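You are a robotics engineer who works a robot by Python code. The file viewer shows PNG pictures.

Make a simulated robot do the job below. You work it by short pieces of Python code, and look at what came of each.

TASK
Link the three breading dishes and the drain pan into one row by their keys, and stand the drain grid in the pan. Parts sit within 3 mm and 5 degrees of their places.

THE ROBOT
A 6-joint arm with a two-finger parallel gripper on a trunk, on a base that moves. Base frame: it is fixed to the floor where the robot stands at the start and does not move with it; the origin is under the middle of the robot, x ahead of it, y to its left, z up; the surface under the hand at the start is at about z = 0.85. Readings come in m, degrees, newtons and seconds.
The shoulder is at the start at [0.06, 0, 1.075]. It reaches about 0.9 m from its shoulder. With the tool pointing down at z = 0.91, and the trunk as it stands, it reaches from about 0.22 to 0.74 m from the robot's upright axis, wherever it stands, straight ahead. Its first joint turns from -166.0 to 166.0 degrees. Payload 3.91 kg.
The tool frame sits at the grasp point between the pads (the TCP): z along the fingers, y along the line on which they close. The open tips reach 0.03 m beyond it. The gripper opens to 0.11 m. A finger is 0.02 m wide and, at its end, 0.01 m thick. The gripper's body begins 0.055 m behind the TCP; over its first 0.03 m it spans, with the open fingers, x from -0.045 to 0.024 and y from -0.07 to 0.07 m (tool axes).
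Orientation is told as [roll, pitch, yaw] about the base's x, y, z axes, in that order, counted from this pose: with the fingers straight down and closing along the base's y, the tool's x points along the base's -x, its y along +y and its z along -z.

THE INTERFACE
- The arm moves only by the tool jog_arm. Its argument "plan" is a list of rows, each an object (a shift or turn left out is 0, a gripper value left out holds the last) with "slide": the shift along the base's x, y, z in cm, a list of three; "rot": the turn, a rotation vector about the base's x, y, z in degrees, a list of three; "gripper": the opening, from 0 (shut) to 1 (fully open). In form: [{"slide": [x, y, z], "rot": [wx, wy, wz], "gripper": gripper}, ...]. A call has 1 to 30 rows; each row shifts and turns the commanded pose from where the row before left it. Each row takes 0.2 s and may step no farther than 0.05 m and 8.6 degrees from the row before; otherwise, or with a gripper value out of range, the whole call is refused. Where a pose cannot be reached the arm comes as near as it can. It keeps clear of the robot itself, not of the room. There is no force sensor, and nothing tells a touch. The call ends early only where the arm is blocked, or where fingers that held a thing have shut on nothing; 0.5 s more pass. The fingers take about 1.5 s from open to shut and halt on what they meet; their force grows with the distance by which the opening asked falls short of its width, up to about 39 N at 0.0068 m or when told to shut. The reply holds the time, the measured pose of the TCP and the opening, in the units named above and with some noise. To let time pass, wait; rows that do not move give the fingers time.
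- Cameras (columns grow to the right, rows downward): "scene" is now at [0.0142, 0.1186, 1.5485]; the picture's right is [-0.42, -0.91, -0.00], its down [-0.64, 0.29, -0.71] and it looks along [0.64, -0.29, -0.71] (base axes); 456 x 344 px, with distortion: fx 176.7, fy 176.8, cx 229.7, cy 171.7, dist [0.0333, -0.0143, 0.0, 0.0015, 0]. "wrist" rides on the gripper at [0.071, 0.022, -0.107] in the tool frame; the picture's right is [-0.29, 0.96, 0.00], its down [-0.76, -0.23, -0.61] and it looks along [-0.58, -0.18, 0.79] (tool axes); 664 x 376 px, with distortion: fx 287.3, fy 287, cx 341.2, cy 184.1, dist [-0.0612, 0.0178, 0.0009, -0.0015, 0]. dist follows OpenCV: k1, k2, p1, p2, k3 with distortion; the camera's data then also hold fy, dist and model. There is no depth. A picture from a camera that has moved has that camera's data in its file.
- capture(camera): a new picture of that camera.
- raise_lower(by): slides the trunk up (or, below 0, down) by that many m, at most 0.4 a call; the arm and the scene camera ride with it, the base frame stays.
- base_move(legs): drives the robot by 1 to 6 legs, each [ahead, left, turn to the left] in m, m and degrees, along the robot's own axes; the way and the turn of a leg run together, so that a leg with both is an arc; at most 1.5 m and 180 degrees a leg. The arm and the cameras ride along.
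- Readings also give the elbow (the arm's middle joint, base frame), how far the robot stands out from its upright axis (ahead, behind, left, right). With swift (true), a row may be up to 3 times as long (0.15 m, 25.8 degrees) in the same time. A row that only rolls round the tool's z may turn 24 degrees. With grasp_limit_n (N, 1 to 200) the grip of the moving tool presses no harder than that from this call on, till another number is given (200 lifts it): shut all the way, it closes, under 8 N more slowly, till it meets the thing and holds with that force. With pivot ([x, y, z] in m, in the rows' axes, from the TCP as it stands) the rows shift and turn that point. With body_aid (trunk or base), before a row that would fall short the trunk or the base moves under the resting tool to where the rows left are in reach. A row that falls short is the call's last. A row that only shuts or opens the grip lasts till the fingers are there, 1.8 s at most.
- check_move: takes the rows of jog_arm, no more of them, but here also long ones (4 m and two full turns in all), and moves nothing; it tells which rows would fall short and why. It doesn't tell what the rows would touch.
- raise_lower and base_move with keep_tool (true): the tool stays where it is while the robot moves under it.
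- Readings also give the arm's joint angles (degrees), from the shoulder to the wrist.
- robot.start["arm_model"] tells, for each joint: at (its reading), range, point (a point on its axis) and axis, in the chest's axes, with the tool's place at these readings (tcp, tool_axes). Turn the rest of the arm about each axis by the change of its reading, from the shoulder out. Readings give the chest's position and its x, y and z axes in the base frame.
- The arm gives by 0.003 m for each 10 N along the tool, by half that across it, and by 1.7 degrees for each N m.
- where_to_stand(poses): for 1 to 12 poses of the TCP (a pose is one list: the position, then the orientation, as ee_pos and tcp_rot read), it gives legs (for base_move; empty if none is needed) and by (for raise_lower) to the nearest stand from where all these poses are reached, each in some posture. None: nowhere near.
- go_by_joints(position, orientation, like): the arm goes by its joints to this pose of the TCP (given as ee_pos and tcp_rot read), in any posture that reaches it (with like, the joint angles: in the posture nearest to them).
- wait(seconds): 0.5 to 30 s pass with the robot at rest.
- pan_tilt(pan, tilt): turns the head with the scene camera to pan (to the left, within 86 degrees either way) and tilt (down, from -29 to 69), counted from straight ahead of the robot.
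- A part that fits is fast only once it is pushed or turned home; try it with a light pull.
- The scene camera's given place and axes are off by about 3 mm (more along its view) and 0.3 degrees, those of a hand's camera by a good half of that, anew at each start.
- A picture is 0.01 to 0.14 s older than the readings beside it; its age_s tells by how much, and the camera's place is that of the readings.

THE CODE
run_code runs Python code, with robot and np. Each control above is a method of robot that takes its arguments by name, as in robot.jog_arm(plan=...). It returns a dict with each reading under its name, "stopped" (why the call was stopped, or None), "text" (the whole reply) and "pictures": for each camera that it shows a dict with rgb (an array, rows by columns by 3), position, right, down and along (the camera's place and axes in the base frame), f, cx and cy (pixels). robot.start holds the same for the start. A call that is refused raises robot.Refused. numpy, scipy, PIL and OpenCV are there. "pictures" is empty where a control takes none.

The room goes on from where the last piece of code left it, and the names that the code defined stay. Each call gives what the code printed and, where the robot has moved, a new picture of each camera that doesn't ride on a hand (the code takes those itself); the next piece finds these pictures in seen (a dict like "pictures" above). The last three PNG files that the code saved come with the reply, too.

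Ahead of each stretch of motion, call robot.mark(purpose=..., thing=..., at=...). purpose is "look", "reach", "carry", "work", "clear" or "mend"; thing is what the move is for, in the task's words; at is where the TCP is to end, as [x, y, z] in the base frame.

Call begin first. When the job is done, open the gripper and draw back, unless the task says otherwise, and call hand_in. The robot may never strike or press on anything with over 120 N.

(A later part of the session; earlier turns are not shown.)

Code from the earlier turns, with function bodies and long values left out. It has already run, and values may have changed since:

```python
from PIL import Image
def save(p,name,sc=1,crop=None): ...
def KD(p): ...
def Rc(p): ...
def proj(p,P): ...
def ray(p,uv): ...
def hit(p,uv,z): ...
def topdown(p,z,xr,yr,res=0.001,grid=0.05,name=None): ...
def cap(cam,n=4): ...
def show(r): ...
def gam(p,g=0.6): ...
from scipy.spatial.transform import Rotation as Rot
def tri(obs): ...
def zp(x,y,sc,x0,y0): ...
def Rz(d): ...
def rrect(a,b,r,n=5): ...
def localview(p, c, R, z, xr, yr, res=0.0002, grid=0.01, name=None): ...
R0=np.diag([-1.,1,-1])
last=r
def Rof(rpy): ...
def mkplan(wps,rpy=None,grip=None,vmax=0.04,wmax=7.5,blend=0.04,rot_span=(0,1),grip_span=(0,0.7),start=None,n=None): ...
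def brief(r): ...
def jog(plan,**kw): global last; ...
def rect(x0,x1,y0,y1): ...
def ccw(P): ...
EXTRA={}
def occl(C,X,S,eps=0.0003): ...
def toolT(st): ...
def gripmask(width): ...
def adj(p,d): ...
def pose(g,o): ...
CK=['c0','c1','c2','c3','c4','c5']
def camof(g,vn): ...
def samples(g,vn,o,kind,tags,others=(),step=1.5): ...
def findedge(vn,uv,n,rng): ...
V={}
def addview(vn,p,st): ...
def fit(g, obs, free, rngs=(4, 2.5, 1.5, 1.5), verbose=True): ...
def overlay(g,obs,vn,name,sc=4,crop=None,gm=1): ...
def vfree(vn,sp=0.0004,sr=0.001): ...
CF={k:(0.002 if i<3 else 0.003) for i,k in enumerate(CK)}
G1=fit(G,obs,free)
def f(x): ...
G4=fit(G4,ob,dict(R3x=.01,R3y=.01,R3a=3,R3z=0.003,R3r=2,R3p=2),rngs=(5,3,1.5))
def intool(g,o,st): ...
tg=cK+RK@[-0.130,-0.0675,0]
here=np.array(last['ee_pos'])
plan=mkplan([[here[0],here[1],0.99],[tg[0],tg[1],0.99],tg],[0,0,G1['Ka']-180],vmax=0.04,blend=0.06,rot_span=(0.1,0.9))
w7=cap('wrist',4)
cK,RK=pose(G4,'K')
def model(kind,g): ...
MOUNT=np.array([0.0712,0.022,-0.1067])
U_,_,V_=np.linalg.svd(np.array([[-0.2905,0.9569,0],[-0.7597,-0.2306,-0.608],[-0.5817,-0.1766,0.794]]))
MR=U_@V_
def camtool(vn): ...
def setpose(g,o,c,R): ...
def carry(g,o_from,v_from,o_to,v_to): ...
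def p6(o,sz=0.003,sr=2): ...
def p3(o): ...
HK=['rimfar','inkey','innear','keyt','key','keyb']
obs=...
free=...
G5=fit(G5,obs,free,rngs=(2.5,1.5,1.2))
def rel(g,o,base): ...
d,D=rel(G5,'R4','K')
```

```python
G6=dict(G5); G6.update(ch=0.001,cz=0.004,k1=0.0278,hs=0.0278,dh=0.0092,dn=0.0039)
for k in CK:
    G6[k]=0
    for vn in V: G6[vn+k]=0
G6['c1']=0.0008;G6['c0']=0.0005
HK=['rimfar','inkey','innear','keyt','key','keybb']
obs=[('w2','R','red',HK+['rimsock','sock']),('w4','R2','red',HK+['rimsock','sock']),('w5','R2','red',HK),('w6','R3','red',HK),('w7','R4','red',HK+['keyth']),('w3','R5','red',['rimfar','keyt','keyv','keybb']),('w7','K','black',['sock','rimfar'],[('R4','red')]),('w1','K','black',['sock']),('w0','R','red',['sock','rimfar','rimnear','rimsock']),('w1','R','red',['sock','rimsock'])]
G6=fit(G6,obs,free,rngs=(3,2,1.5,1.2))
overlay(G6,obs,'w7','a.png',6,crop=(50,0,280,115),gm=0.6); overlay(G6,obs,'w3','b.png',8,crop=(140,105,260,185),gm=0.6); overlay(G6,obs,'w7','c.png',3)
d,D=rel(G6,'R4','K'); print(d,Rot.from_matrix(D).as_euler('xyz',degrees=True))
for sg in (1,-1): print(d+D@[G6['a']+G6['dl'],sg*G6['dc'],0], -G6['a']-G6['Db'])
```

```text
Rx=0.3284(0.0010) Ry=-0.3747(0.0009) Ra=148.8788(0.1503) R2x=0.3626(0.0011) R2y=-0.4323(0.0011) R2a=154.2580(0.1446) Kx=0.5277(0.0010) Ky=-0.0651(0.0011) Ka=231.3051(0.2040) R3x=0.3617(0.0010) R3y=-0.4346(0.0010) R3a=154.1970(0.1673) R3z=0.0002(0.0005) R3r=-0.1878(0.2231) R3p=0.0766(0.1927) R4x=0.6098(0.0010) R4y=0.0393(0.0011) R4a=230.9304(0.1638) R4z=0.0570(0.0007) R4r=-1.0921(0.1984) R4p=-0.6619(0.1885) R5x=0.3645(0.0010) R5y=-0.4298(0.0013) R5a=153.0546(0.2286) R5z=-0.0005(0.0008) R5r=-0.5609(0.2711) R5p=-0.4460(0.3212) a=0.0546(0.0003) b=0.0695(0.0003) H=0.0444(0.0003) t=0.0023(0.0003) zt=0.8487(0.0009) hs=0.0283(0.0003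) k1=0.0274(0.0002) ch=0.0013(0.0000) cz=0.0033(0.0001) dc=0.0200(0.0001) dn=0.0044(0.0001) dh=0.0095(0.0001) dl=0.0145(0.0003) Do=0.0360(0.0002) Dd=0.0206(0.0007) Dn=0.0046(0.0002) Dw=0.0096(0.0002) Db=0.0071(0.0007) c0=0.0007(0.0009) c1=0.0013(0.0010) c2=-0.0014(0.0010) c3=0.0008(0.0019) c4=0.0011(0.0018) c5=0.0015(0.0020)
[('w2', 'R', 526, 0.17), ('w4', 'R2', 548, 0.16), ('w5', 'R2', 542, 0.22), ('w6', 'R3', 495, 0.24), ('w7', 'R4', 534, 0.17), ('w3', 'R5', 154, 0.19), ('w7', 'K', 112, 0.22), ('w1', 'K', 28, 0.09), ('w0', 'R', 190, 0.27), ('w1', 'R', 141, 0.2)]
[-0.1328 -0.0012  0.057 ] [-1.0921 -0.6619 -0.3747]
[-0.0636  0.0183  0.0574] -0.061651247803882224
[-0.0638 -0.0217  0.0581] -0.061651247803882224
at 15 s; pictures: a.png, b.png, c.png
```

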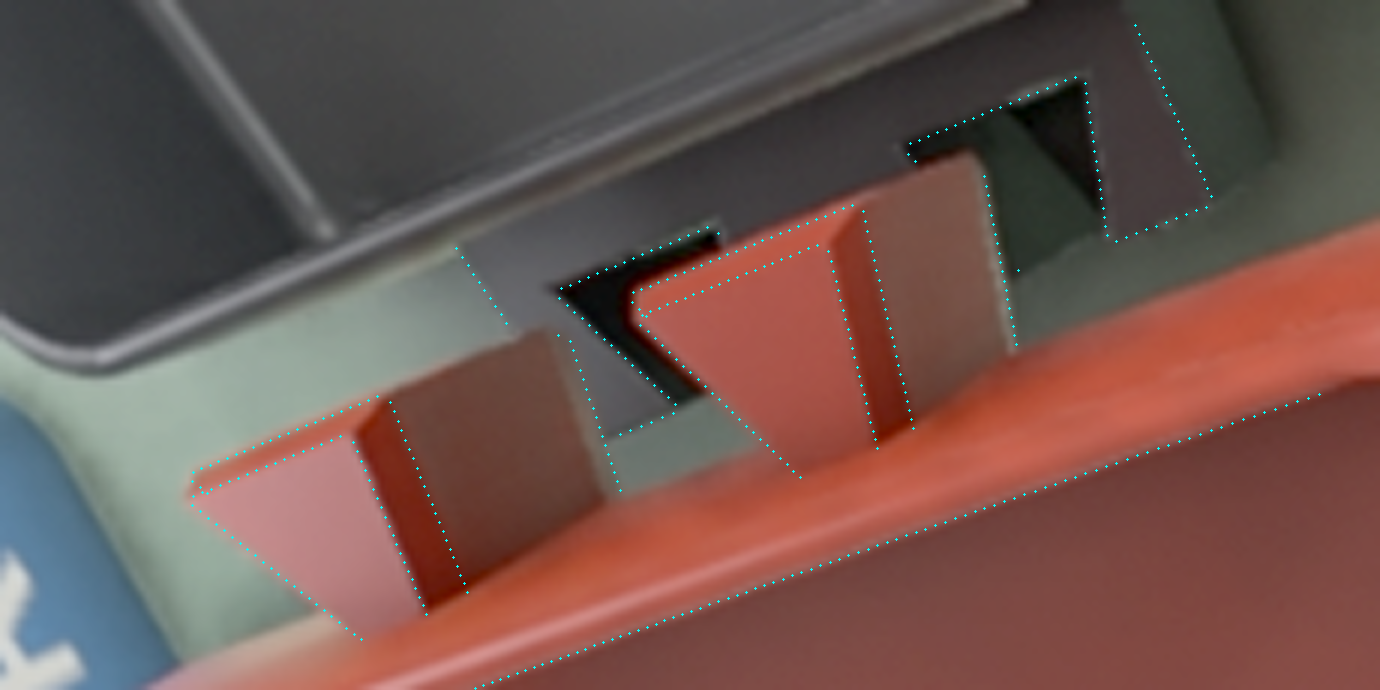

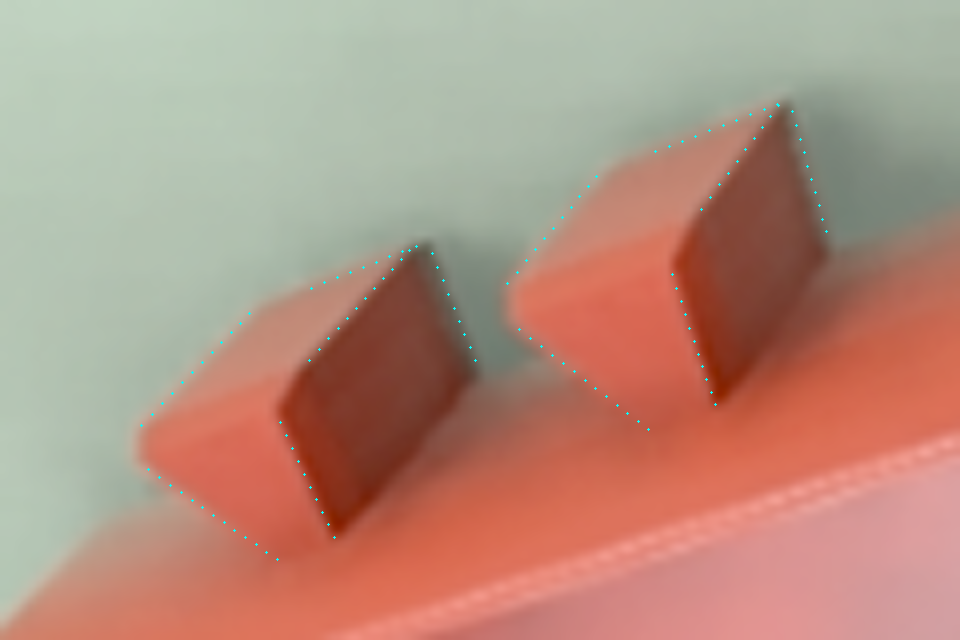

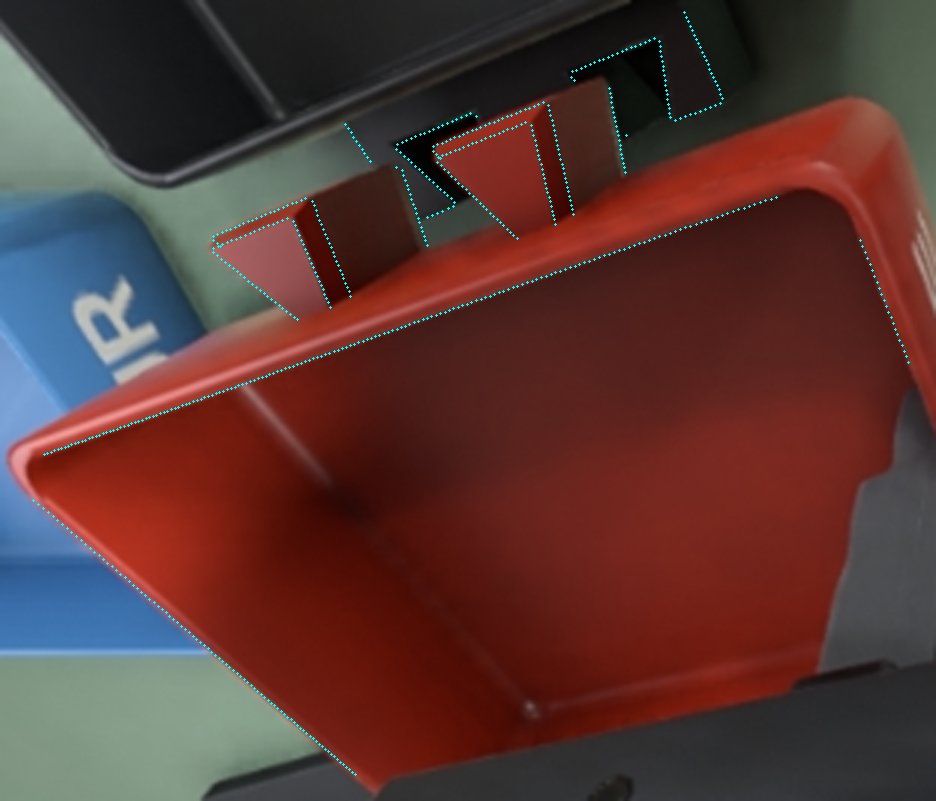

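```python
def relplan(dp,rv=(0,0,0),n=4,grip=None):
    k=np.arange(n)+0.5; v=np.minimum(1,np.minimum(k,n-k)/1.5); v/=v.sum()
    return [{'slide':[float(x*100*f) for x in dp],'rot':[float(x*f) for x in rv]} for f in v]
def alignmove(g,vn,o,base,keypt,target,rv_local):
    c,R=pose(g,o); cb,Rb=pose(g,base); tc,tR=camtool(vn)
    kp=c+R@keypt; tp=cb+Rb@target; rv=Rb@np.array(rv_local,float)
    D=Rot.from_rotvec(np.radians(rv)).as_matrix()
    return tp+D@(tc-kp)-tc,rv
dp,rv=alignmove(G6,'w7','R4','K',[G6['a']+G6['dl'],0,0],[-G6['a']-G6['Db']-0.0005,-0.0002,0.0315],[0.5,0.3,0.35]); print(dp,rv)
r=jog(relplan(dp,rv,4))
w8=cap('wrist',4); addview('w8',w8,last)
carry(G6,'R4','w7','R6','w8')
obs=[('w8','R6','red',HK+['keyth']),('w8','K','black',['sock','rimfar'],[('R6','red')])]
G7=fit(G6,obs,dict(**p6('R6'),**p3('K'),Kz=0.0007),rngs=(3,2,1.2))
overlay(G7,obs,'w8','a.png',6,crop=(30,0,260,115),gm=0.6)
d,D=rel(G7,'R6','K'); print(d,Rot.from_matrix(D).as_euler('xyz',degrees=True))
for sg in (1,-1): print(d+D@[G6['a']+G6['dl'],sg*G6['dc'],0], -G6['a']-G6['Db'])
save(gam(w8,0.6),'w.png',6,(50,0,280,115))
```

```text
[-0.0008 -0.0021 -0.0265] [-0.0784 -0.5778  0.35  ]
{'t': 16.9, 'ee_pos': [0.5563, 0.0781, 0.9212], 'tcp_rot': [-0.6, -0.1, 51.4], 'width': 0.0028, 'joint angles': [19.7, 26.1, 0.0, 117.8, -0.2, 35.5, -70.9], 'stopped': None}
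R6x=0.6098(0.0002) R6y=0.0354(0.0002) R6a=231.4759(0.0856) R6z=0.0332(0.0003) R6r=-0.4027(0.1404) R6p=-0.3003(0.1350) Kx=0.5277(0.0003) Ky=-0.0659(0.0002) Ka=231.1582(0.1954) Kz=0.0004(0.0004)
[('w8', 'R6', 496, 0.19), ('w8', 'K', 66, 0.3)]
[-0.1303  0.0004  0.0327] [-0.4027 -0.3003  0.3177]
[-0.0614  0.0208  0.033 ] -0.061651247803882224
[-0.0612 -0.0192  0.0332] -0.061651247803882224
at 17 s; pictures: scene, a.png, w.png
```

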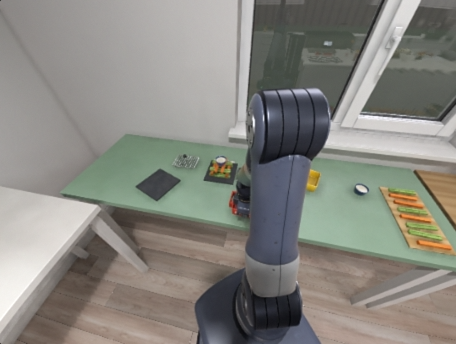

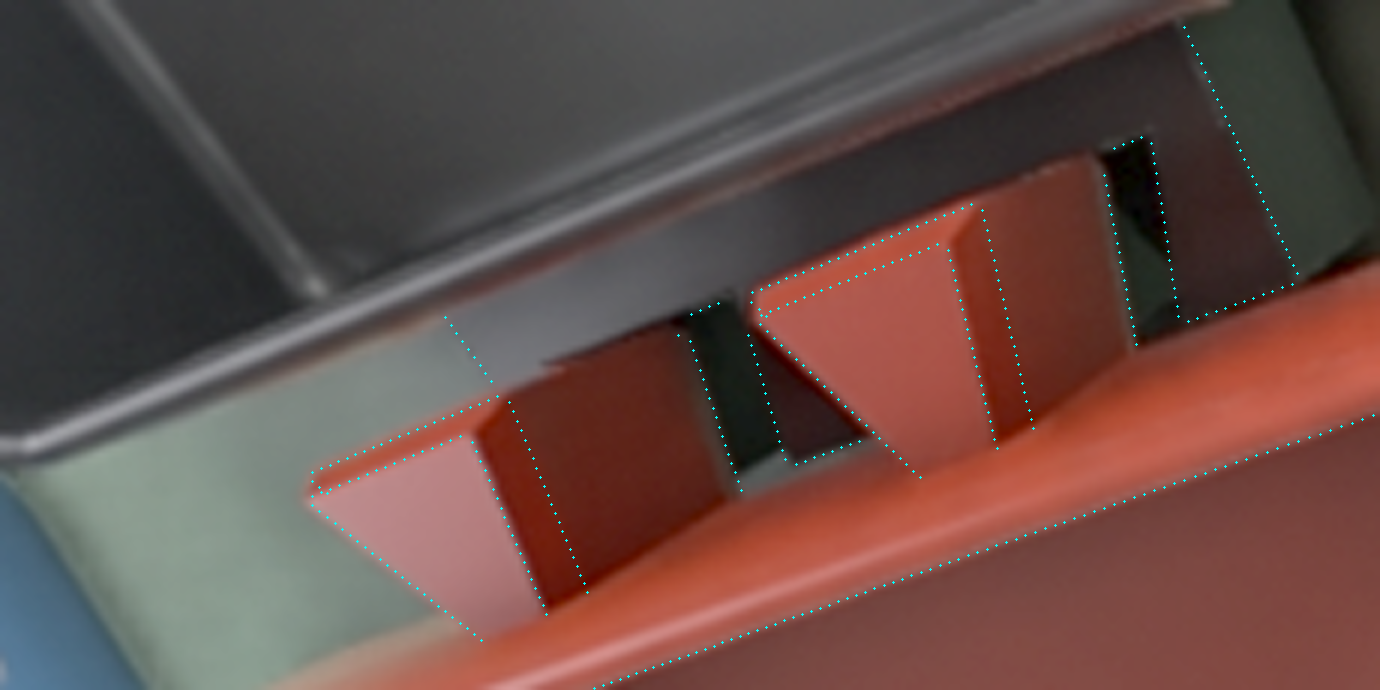

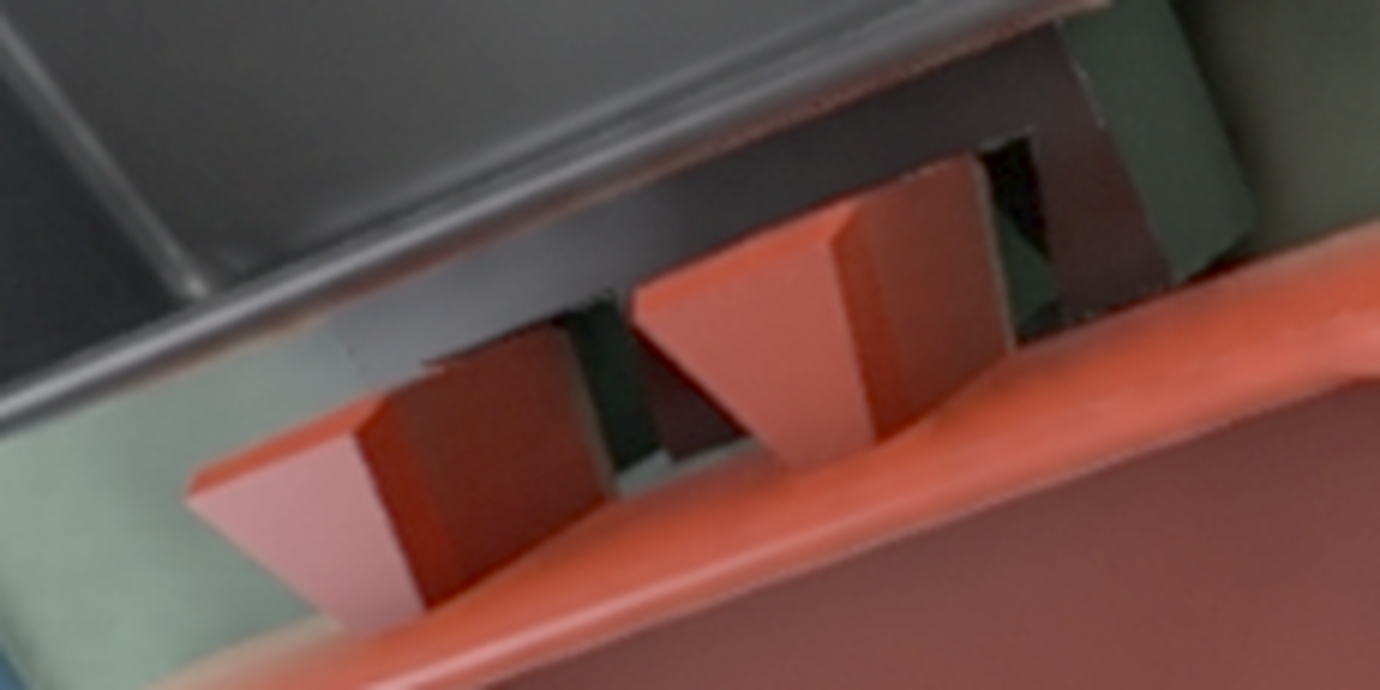

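```python
cK,RK=pose(G7,'K')
robot.mark(purpose='work',thing='red breading dish (SAUCE), keys into the drain pan',at=[0.556,0.078,0.890])
r=jog(relplan(RK@[-0.0002,-0.0006,-0.003],n=1)+relplan([0,0,-0.009],n=3))
def meas(g,vprev,oprev,vn,o,kind,base,bkind,btags=['sock','rimfar'],tags=None,crop=(30,0,260,115)):
    p=cap('wrist',4); addview(vn,p,last); g=dict(g)
    carry(g,oprev,vprev,o,vn)
    obs=[(vn,o,kind,tags or HK+['keyth'],[(base,bkind)]),(vn,base,bkind,btags,[(o,kind)])]
    g=fit(g,obs,dict(**p6(o),**p3(base),**{base+'z':0.0007}),rngs=(3,2,1.2))
    overlay(g,obs,vn,'a.png',6,crop=crop,gm=0.6)
    d,D=rel(g,o,base); print('rel',d,Rot.from_matrix(D).as_euler('xyz',degrees=True),'key',d+D@[g['a']+g['dl'],0,0])
    save(gam(p,0.7),'w.png',2)
    return g
G8=meas(G7,'w8','R6','w9','R7','red','K','black')
```

```text
{'t': 18.2, 'ee_pos': [0.5566, 0.0805, 0.9147], 'tcp_rot': [-2.2, 0.8, 51.3], 'width': 0.0028, 'joint angles': [18.6, 27.0, 0.0, 118.7, -2.7, 32.6, -67.6], 'stopped': None}
R7x=0.6106(0.0002) R7y=0.0357(0.0002) R7a=231.2295(0.0904) R7z=0.0275(0.0002) R7r=1.5632(0.1376) R7p=-2.1758(0.1325) Kx=0.5278(0.0002) Ky=-0.0649(0.0002) Ka=231.0338(0.2005) Kz=-0.0004(0.0003)
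[('w9', 'R7', 488, 0.18), ('w9', 'K', 59, 0.19)]
rel [-0.1303  0.0011  0.0279] [ 1.5632 -2.1758  0.1957] key [-0.0613  0.0014  0.0306]
at 18 s; pictures: scene, a.png, w.png
```

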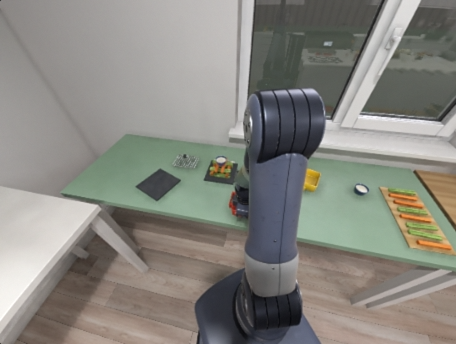

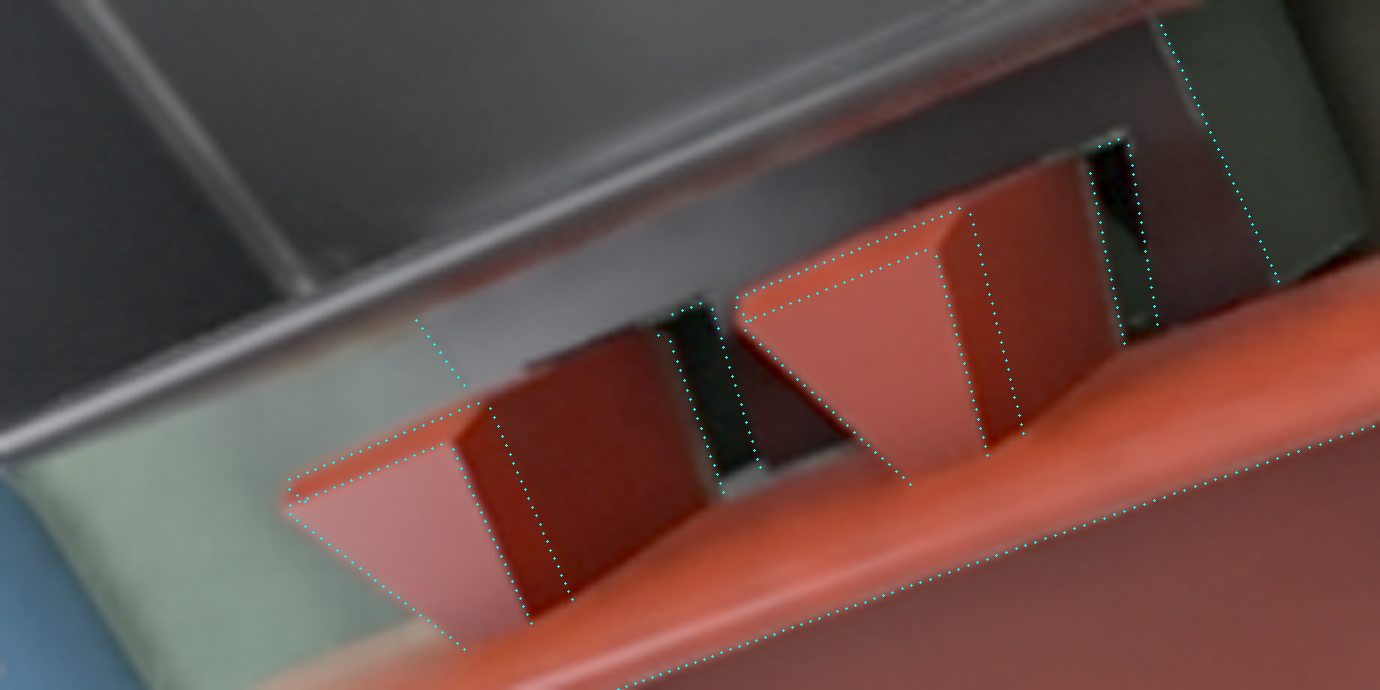

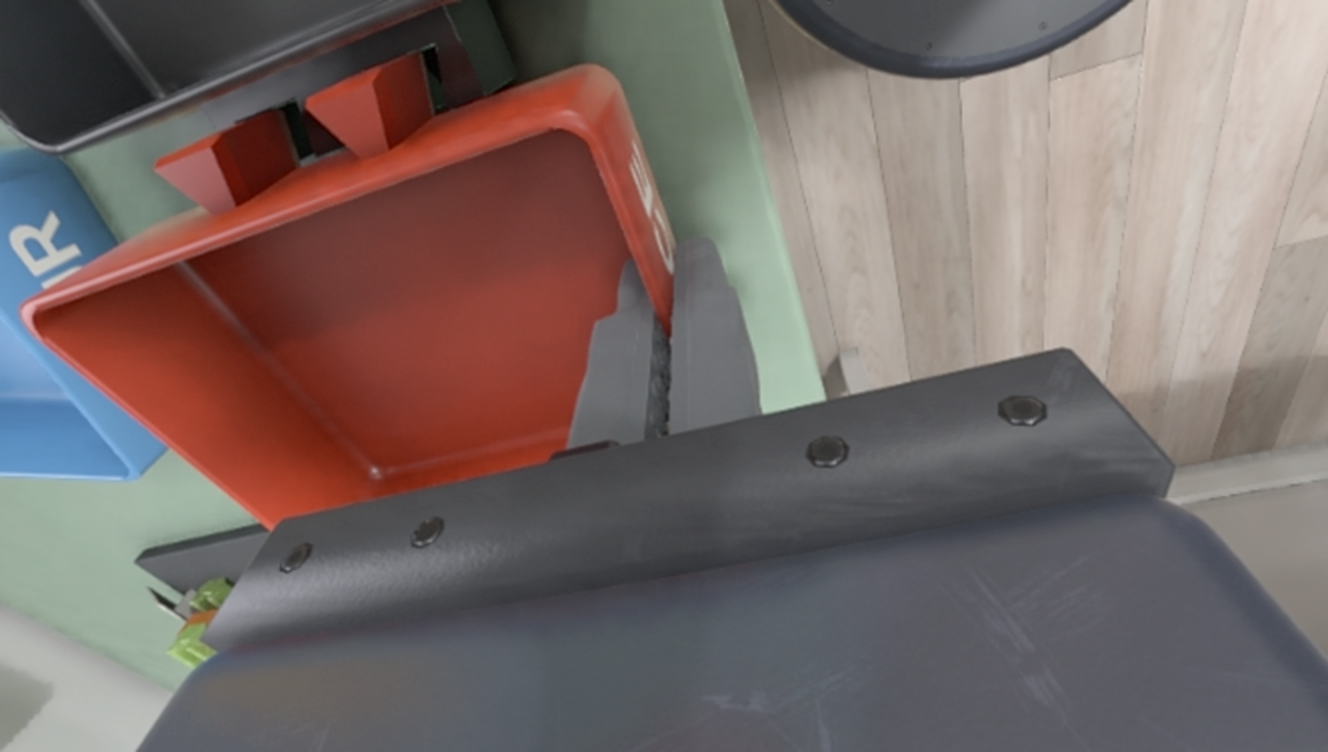

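```python
cK,RK=pose(G8,'K')
a=localview(gam(camof(G8,'w9'),0.5),cK,RK,G8['hs'],(-0.085,-0.05),(-0.04,0.04),res=0.00008,grid=0.005)
cK,RK=pose(G7,'K')
b=localview(gam(camof(G7,'w8'),0.5),cK,RK,G8['hs'],(-0.085,-0.05),(-0.04,0.04),res=0.00008,grid=0.005)
cK,RK=pose(G6,'K')
c_=localview(gam(camof(G6,'w7'),0.5),cK,RK,G8['hs'],(-0.085,-0.05),(-0.04,0.04),res=0.00008,grid=0.005)
Image.fromarray(np.hstack([a,b,c_])).save('a.png')
save(gam(V['w9']['p'],0.5),'w.png',10,(120,10,250,90))
for vn in ['w6','w7','w8','w9']:
    tc,tR=camtool(vn); print(vn,tc,Rot.from_matrix(tR@R0).as_euler('xyz',degrees=True), tc+tR@[0.069,-0.0675,0.0415])
```

```text
w6 [ 0.3917 -0.3726  0.8904] [  0.0321  -0.2312 -26.0852] [ 0.3002 -0.4029  0.8486]
w7 [0.5575 0.0824 0.9463] [ 0.1106  0.294  50.9126] [ 0.5662 -0.0138  0.905 ]
w8 [0.5566 0.078  0.9215] [-0.6236 -0.0664 51.4209] [ 0.5667 -0.0183  0.8807]
w9 [0.5572 0.0802 0.9134] [-2.1327  0.7807 51.2793] [ 0.5675 -0.0172  0.8754]
at 18 s; pictures: a.png, w.png
```

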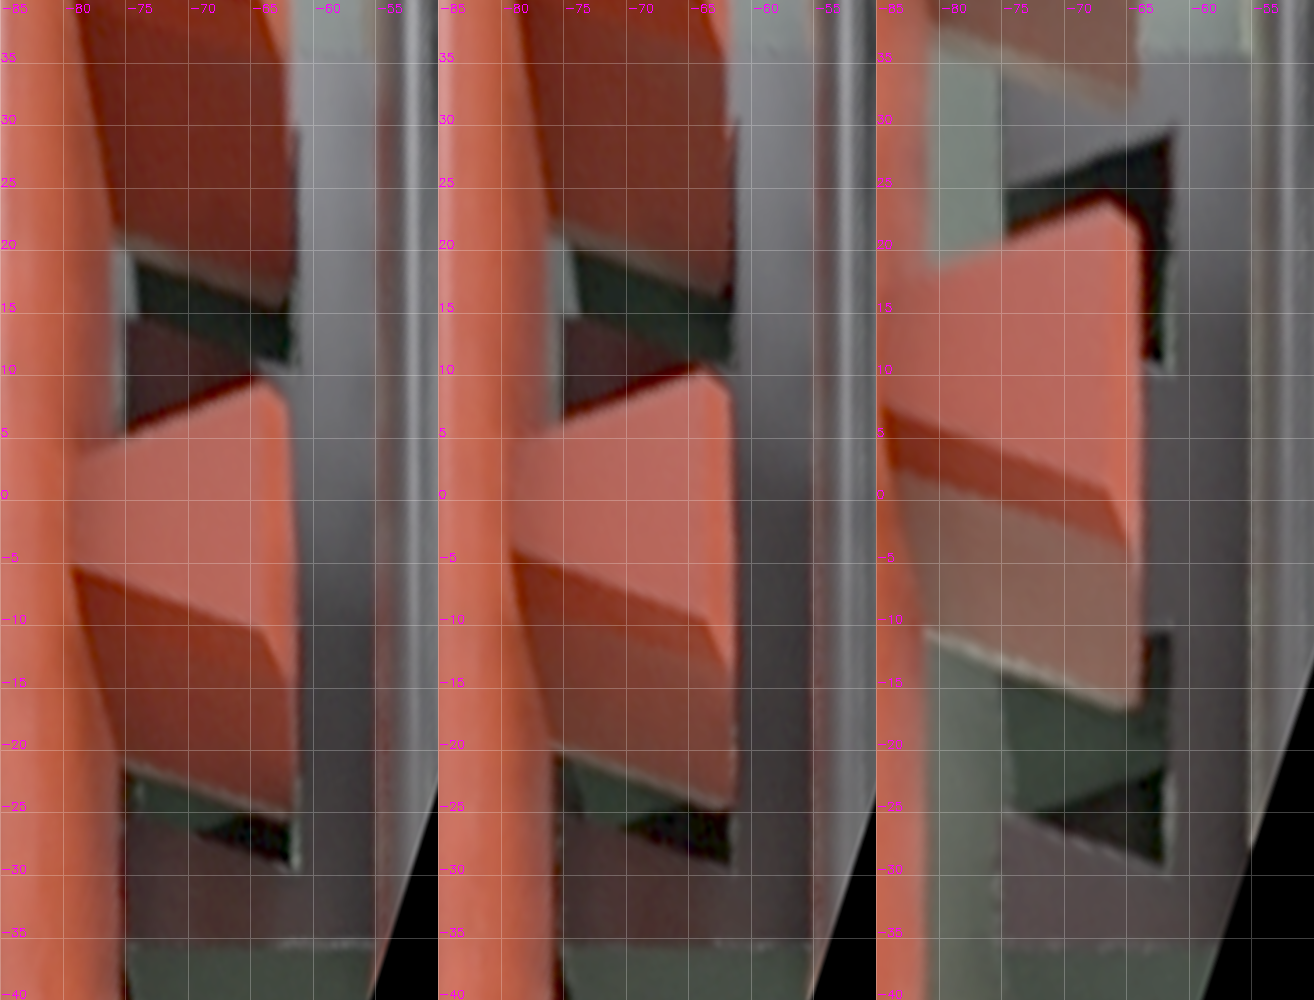

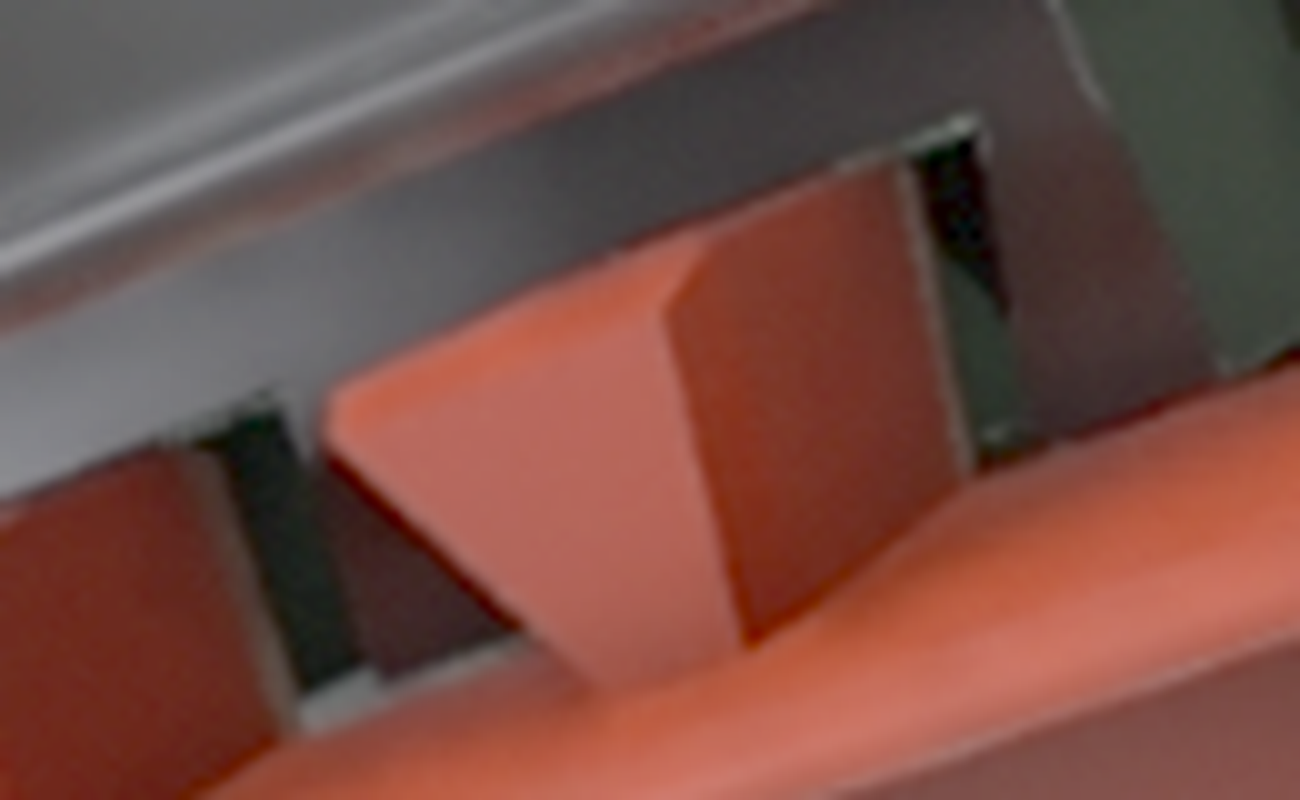

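```python
cK,RK=pose(G8,'K')
robot.mark(purpose='mend',thing='red breading dish (SAUCE), keys into the drain pan',at=[0.555,0.080,0.912])
r=jog(relplan([0,0,0.010],n=2)+relplan(RK@[-0.0003,-0.0015,0],n=1)+relplan([0,0,-0.007],n=3))
G9=meas(G7,'w8','R6','w10','R8','red','K','black')
```

```text
{'t': 19.5, 'ee_pos': [0.5552, 0.0798, 0.9159], 'tcp_rot': [-1.4, 0.6, 51.1], 'width': 0.0028, 'joint angles': [18.9, 26.8, 0.0, 118.5, -1.8, 33.7, -68.5], 'stopped': None}
R8x=0.6073(0.0002) R8y=0.0360(0.0002) R8a=231.0612(0.0925) R8z=0.0275(0.0003) R8r=0.4292(0.1382) R8p=-2.3244(0.1360) Kx=0.5267(0.0009) Ky=-0.0640(0.0005) Ka=230.5664(0.8480) Kz=0.0001(0.0003)
[('w10', 'R8', 485, 0.19), ('w10', 'K', 36, 0.11)]
rel [-0.1285 -0.0013  0.0274] [ 0.4292 -2.3244  0.4948] key [-0.0595 -0.0007  0.0302]
at 20 s; pictures: scene, a.png, w.png
```

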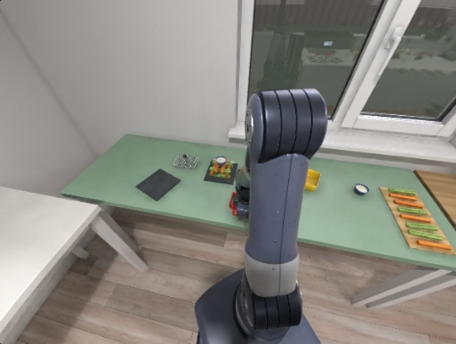

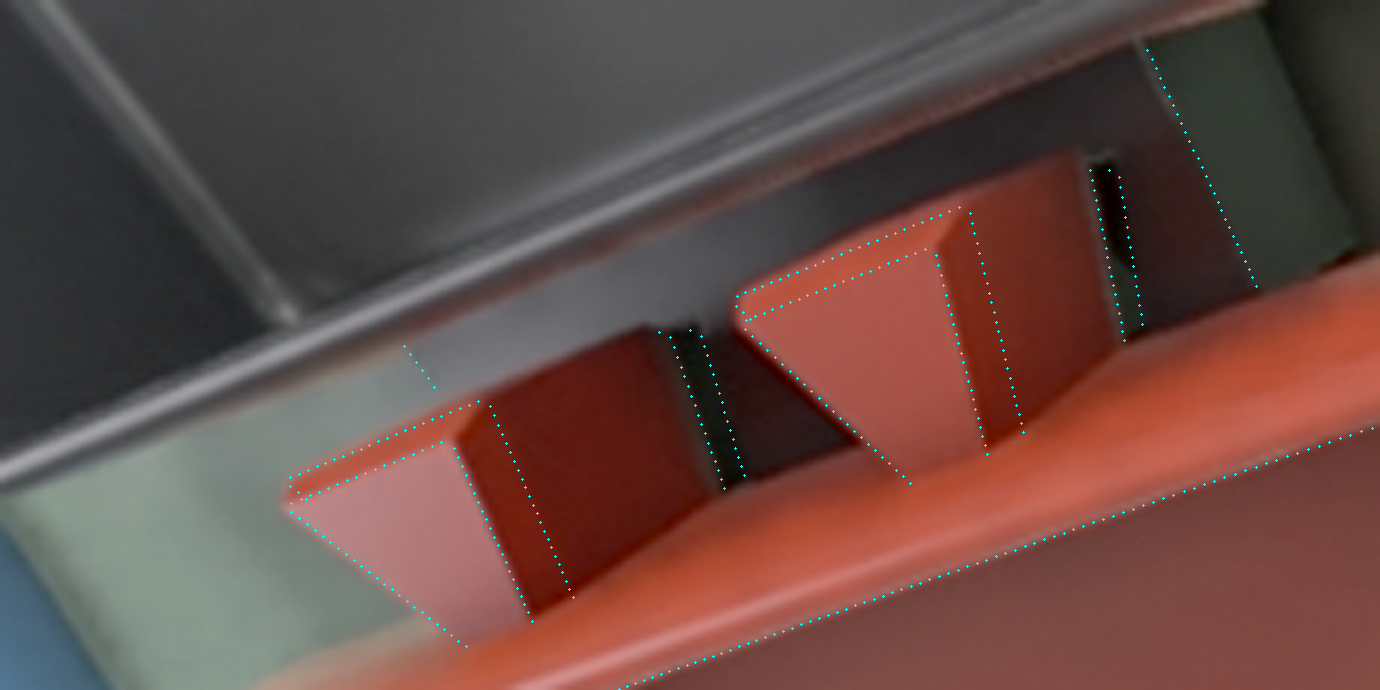

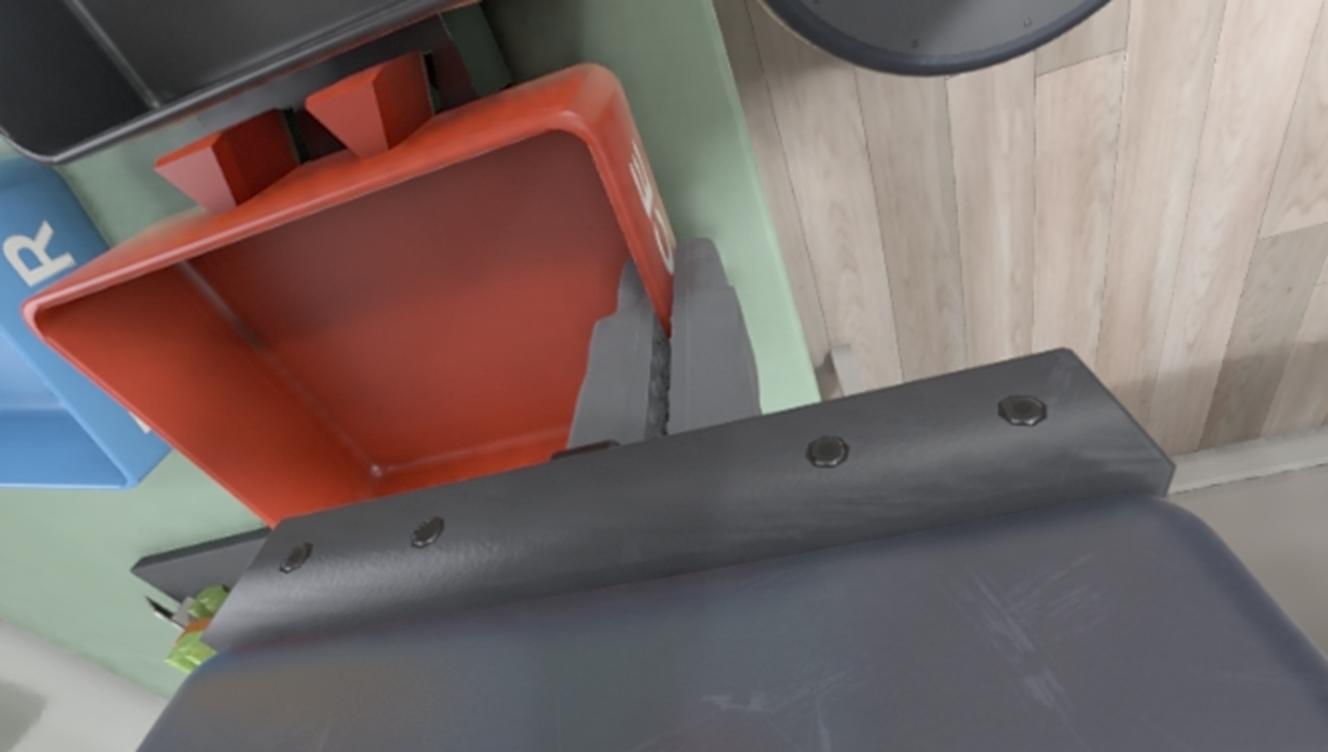

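```python
for g,vn,o in [(G7,'w8','R6'),(G8,'w9','R7'),(G9,'w10','R8')]:
    c,R=pose(g,o); tc,tR=camtool(vn); print(vn,(c+R@[g['a']+g['dl'],0,0]-tc)@tR,Rot.from_matrix(np.diag([1,-1,-1])@tR.T@R).as_euler('xyz',degrees=True))
cK,RK=pose(G8,'K')
tc,tR=camtool('w10'); arm=tR@np.array([0.069,-0.0675,0.040])
rv=RK@[0.2,1.1,-0.2]
dp=RK@[-0.0016,0,0.0062]-np.cross(np.radians(rv),arm); print(dp,rv)
r=jog([{'slide':[0,0,0.45]}]+relplan(dp-[0,0,0.0045],rv,n=2))
G10=meas(G8,'w9','R7','w11','R9','red','K','black')
def slotview(items,name='b.png'):
    ims=[]
    for g,vn,base in items:
        cK,RK=pose(g,base); ims.append(localview(gam(camof(g,vn),0.5),cK,RK,g['hs'],(-0.085,-0.05),(-0.04,0.04),res=0.00008,grid=0.005))
    Image.fromarray(np.hstack(ims)).save(name)
slotview([(G7,'w8','K'),(G9,'w10','K'),(G10,'w11','K')])
```

```text
w8 [ 0.0693 -0.0678  0.04  ] [-1.0264 -0.3661  0.0589]
w9 [ 0.0698 -0.0681  0.0381] [-0.5708 -1.396   0.0022]
w10 [ 0.07   -0.0679  0.0382] [-0.8459 -1.7089 -0.0198]
[0.0008 0.0008 0.0073] [ 0.7295 -0.8473 -0.2   ]
{'t': 20.5, 'ee_pos': [0.557, 0.0802, 0.9184], 'tcp_rot': [-1.0, -1.2, 51.3], 'width': 0.0028, 'joint angles': [20.0, 26.0, 0.0, 118.6, 1.6, 34.0, -72.5], 'stopped': None}
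R9x=0.6109(0.0002) R9y=0.0368(0.0002) R9a=231.1139(0.0891) R9z=0.0306(0.0003) R9r=-0.0479(0.1381) R9p=-0.4565(0.1381) Kx=0.5285(0.0002) Ky=-0.0658(0.0001) Ka=230.9017(0.1601) Kz=0.0001(0.0004)
[('w11', 'R9', 473, 0.18), ('w11', 'K', 95, 0.35)]
rel [-0.1316 -0.0008  0.0305] [-0.0479 -0.4565  0.2122] key [-0.0625 -0.0005  0.0311]
at 21 s; pictures: scene, a.png, w.png, b.png
```

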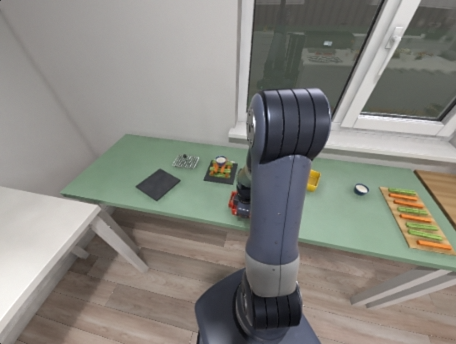

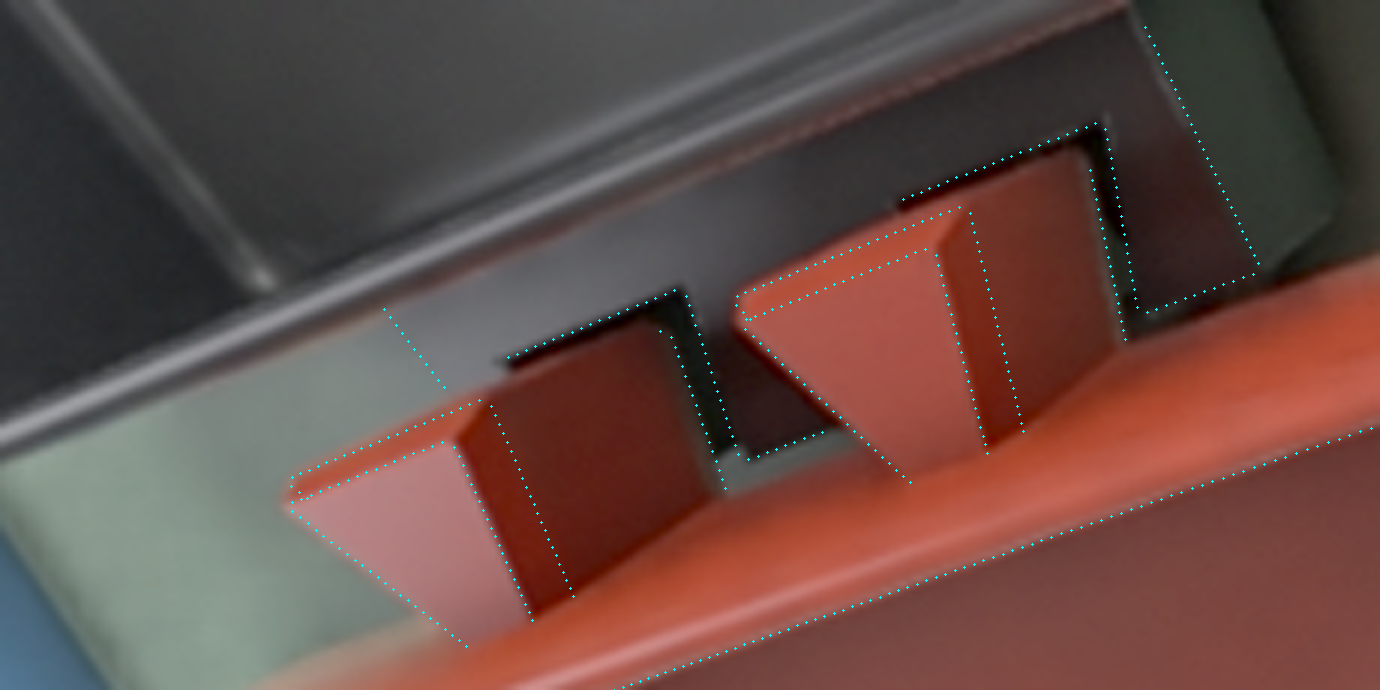

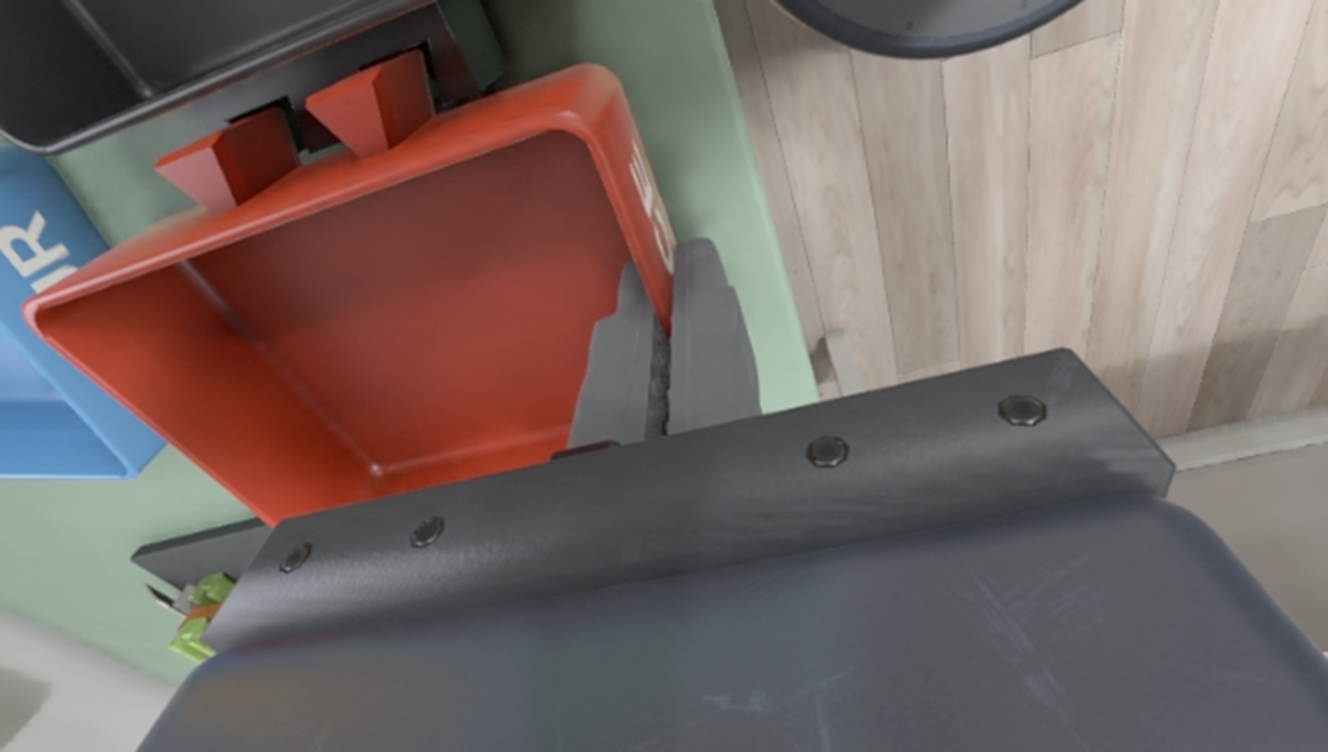

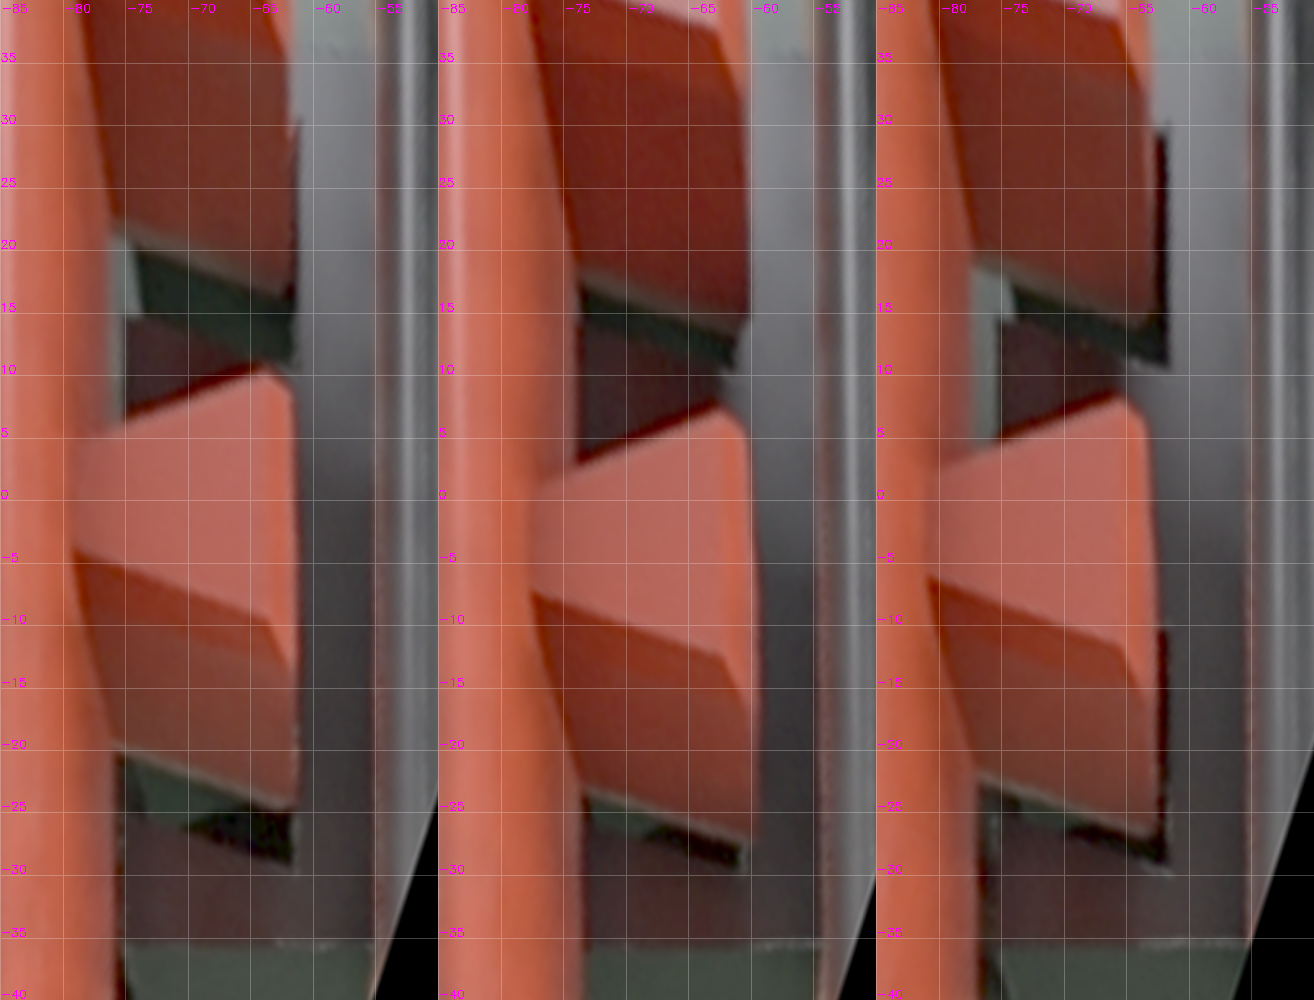

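```python
cK,RK=pose(G10,'K')
robot.mark(purpose='work',thing='red breading dish (SAUCE), keys into the drain pan',at=[0.557,0.080,0.888])
r=jog(relplan(RK@[0.0003,0,-0.001],n=1)+relplan([0,0,-0.006],n=3))
G11=meas(G10,'w11','R9','w12','R10','red','K','black')
slotview([(G10,'w11','K'),(G11,'w12','K')])
```

```text
{'t': 21.5, 'ee_pos': [0.5568, 0.081, 0.9124], 'tcp_rot': [-0.9, -1.2, 51.1], 'width': 0.0028, 'joint angles': [20.0, 27.3, 0.0, 118.7, 1.6, 32.7, -72.5], 'stopped': None}
R10x=0.6101(0.0004) R10y=0.0383(0.0004) R10a=231.1746(0.0962) R10z=0.0251(0.0007) R10r=-0.1386(0.3575) R10p=-0.3738(0.2102) Kx=0.5283(0.0002) Ky=-0.0650(0.0001) Ka=230.5282(0.1487) Kz=-0.0001(0.0003)
[('w12', 'R10', 468, 0.18), ('w12', 'K', 83, 0.4)]
rel [-0.1317 -0.0026  0.0252] [-0.1386 -0.3738  0.6465] key [-0.0627 -0.0018  0.0257]
at 21 s; pictures: scene, a.png, w.png, b.png
```

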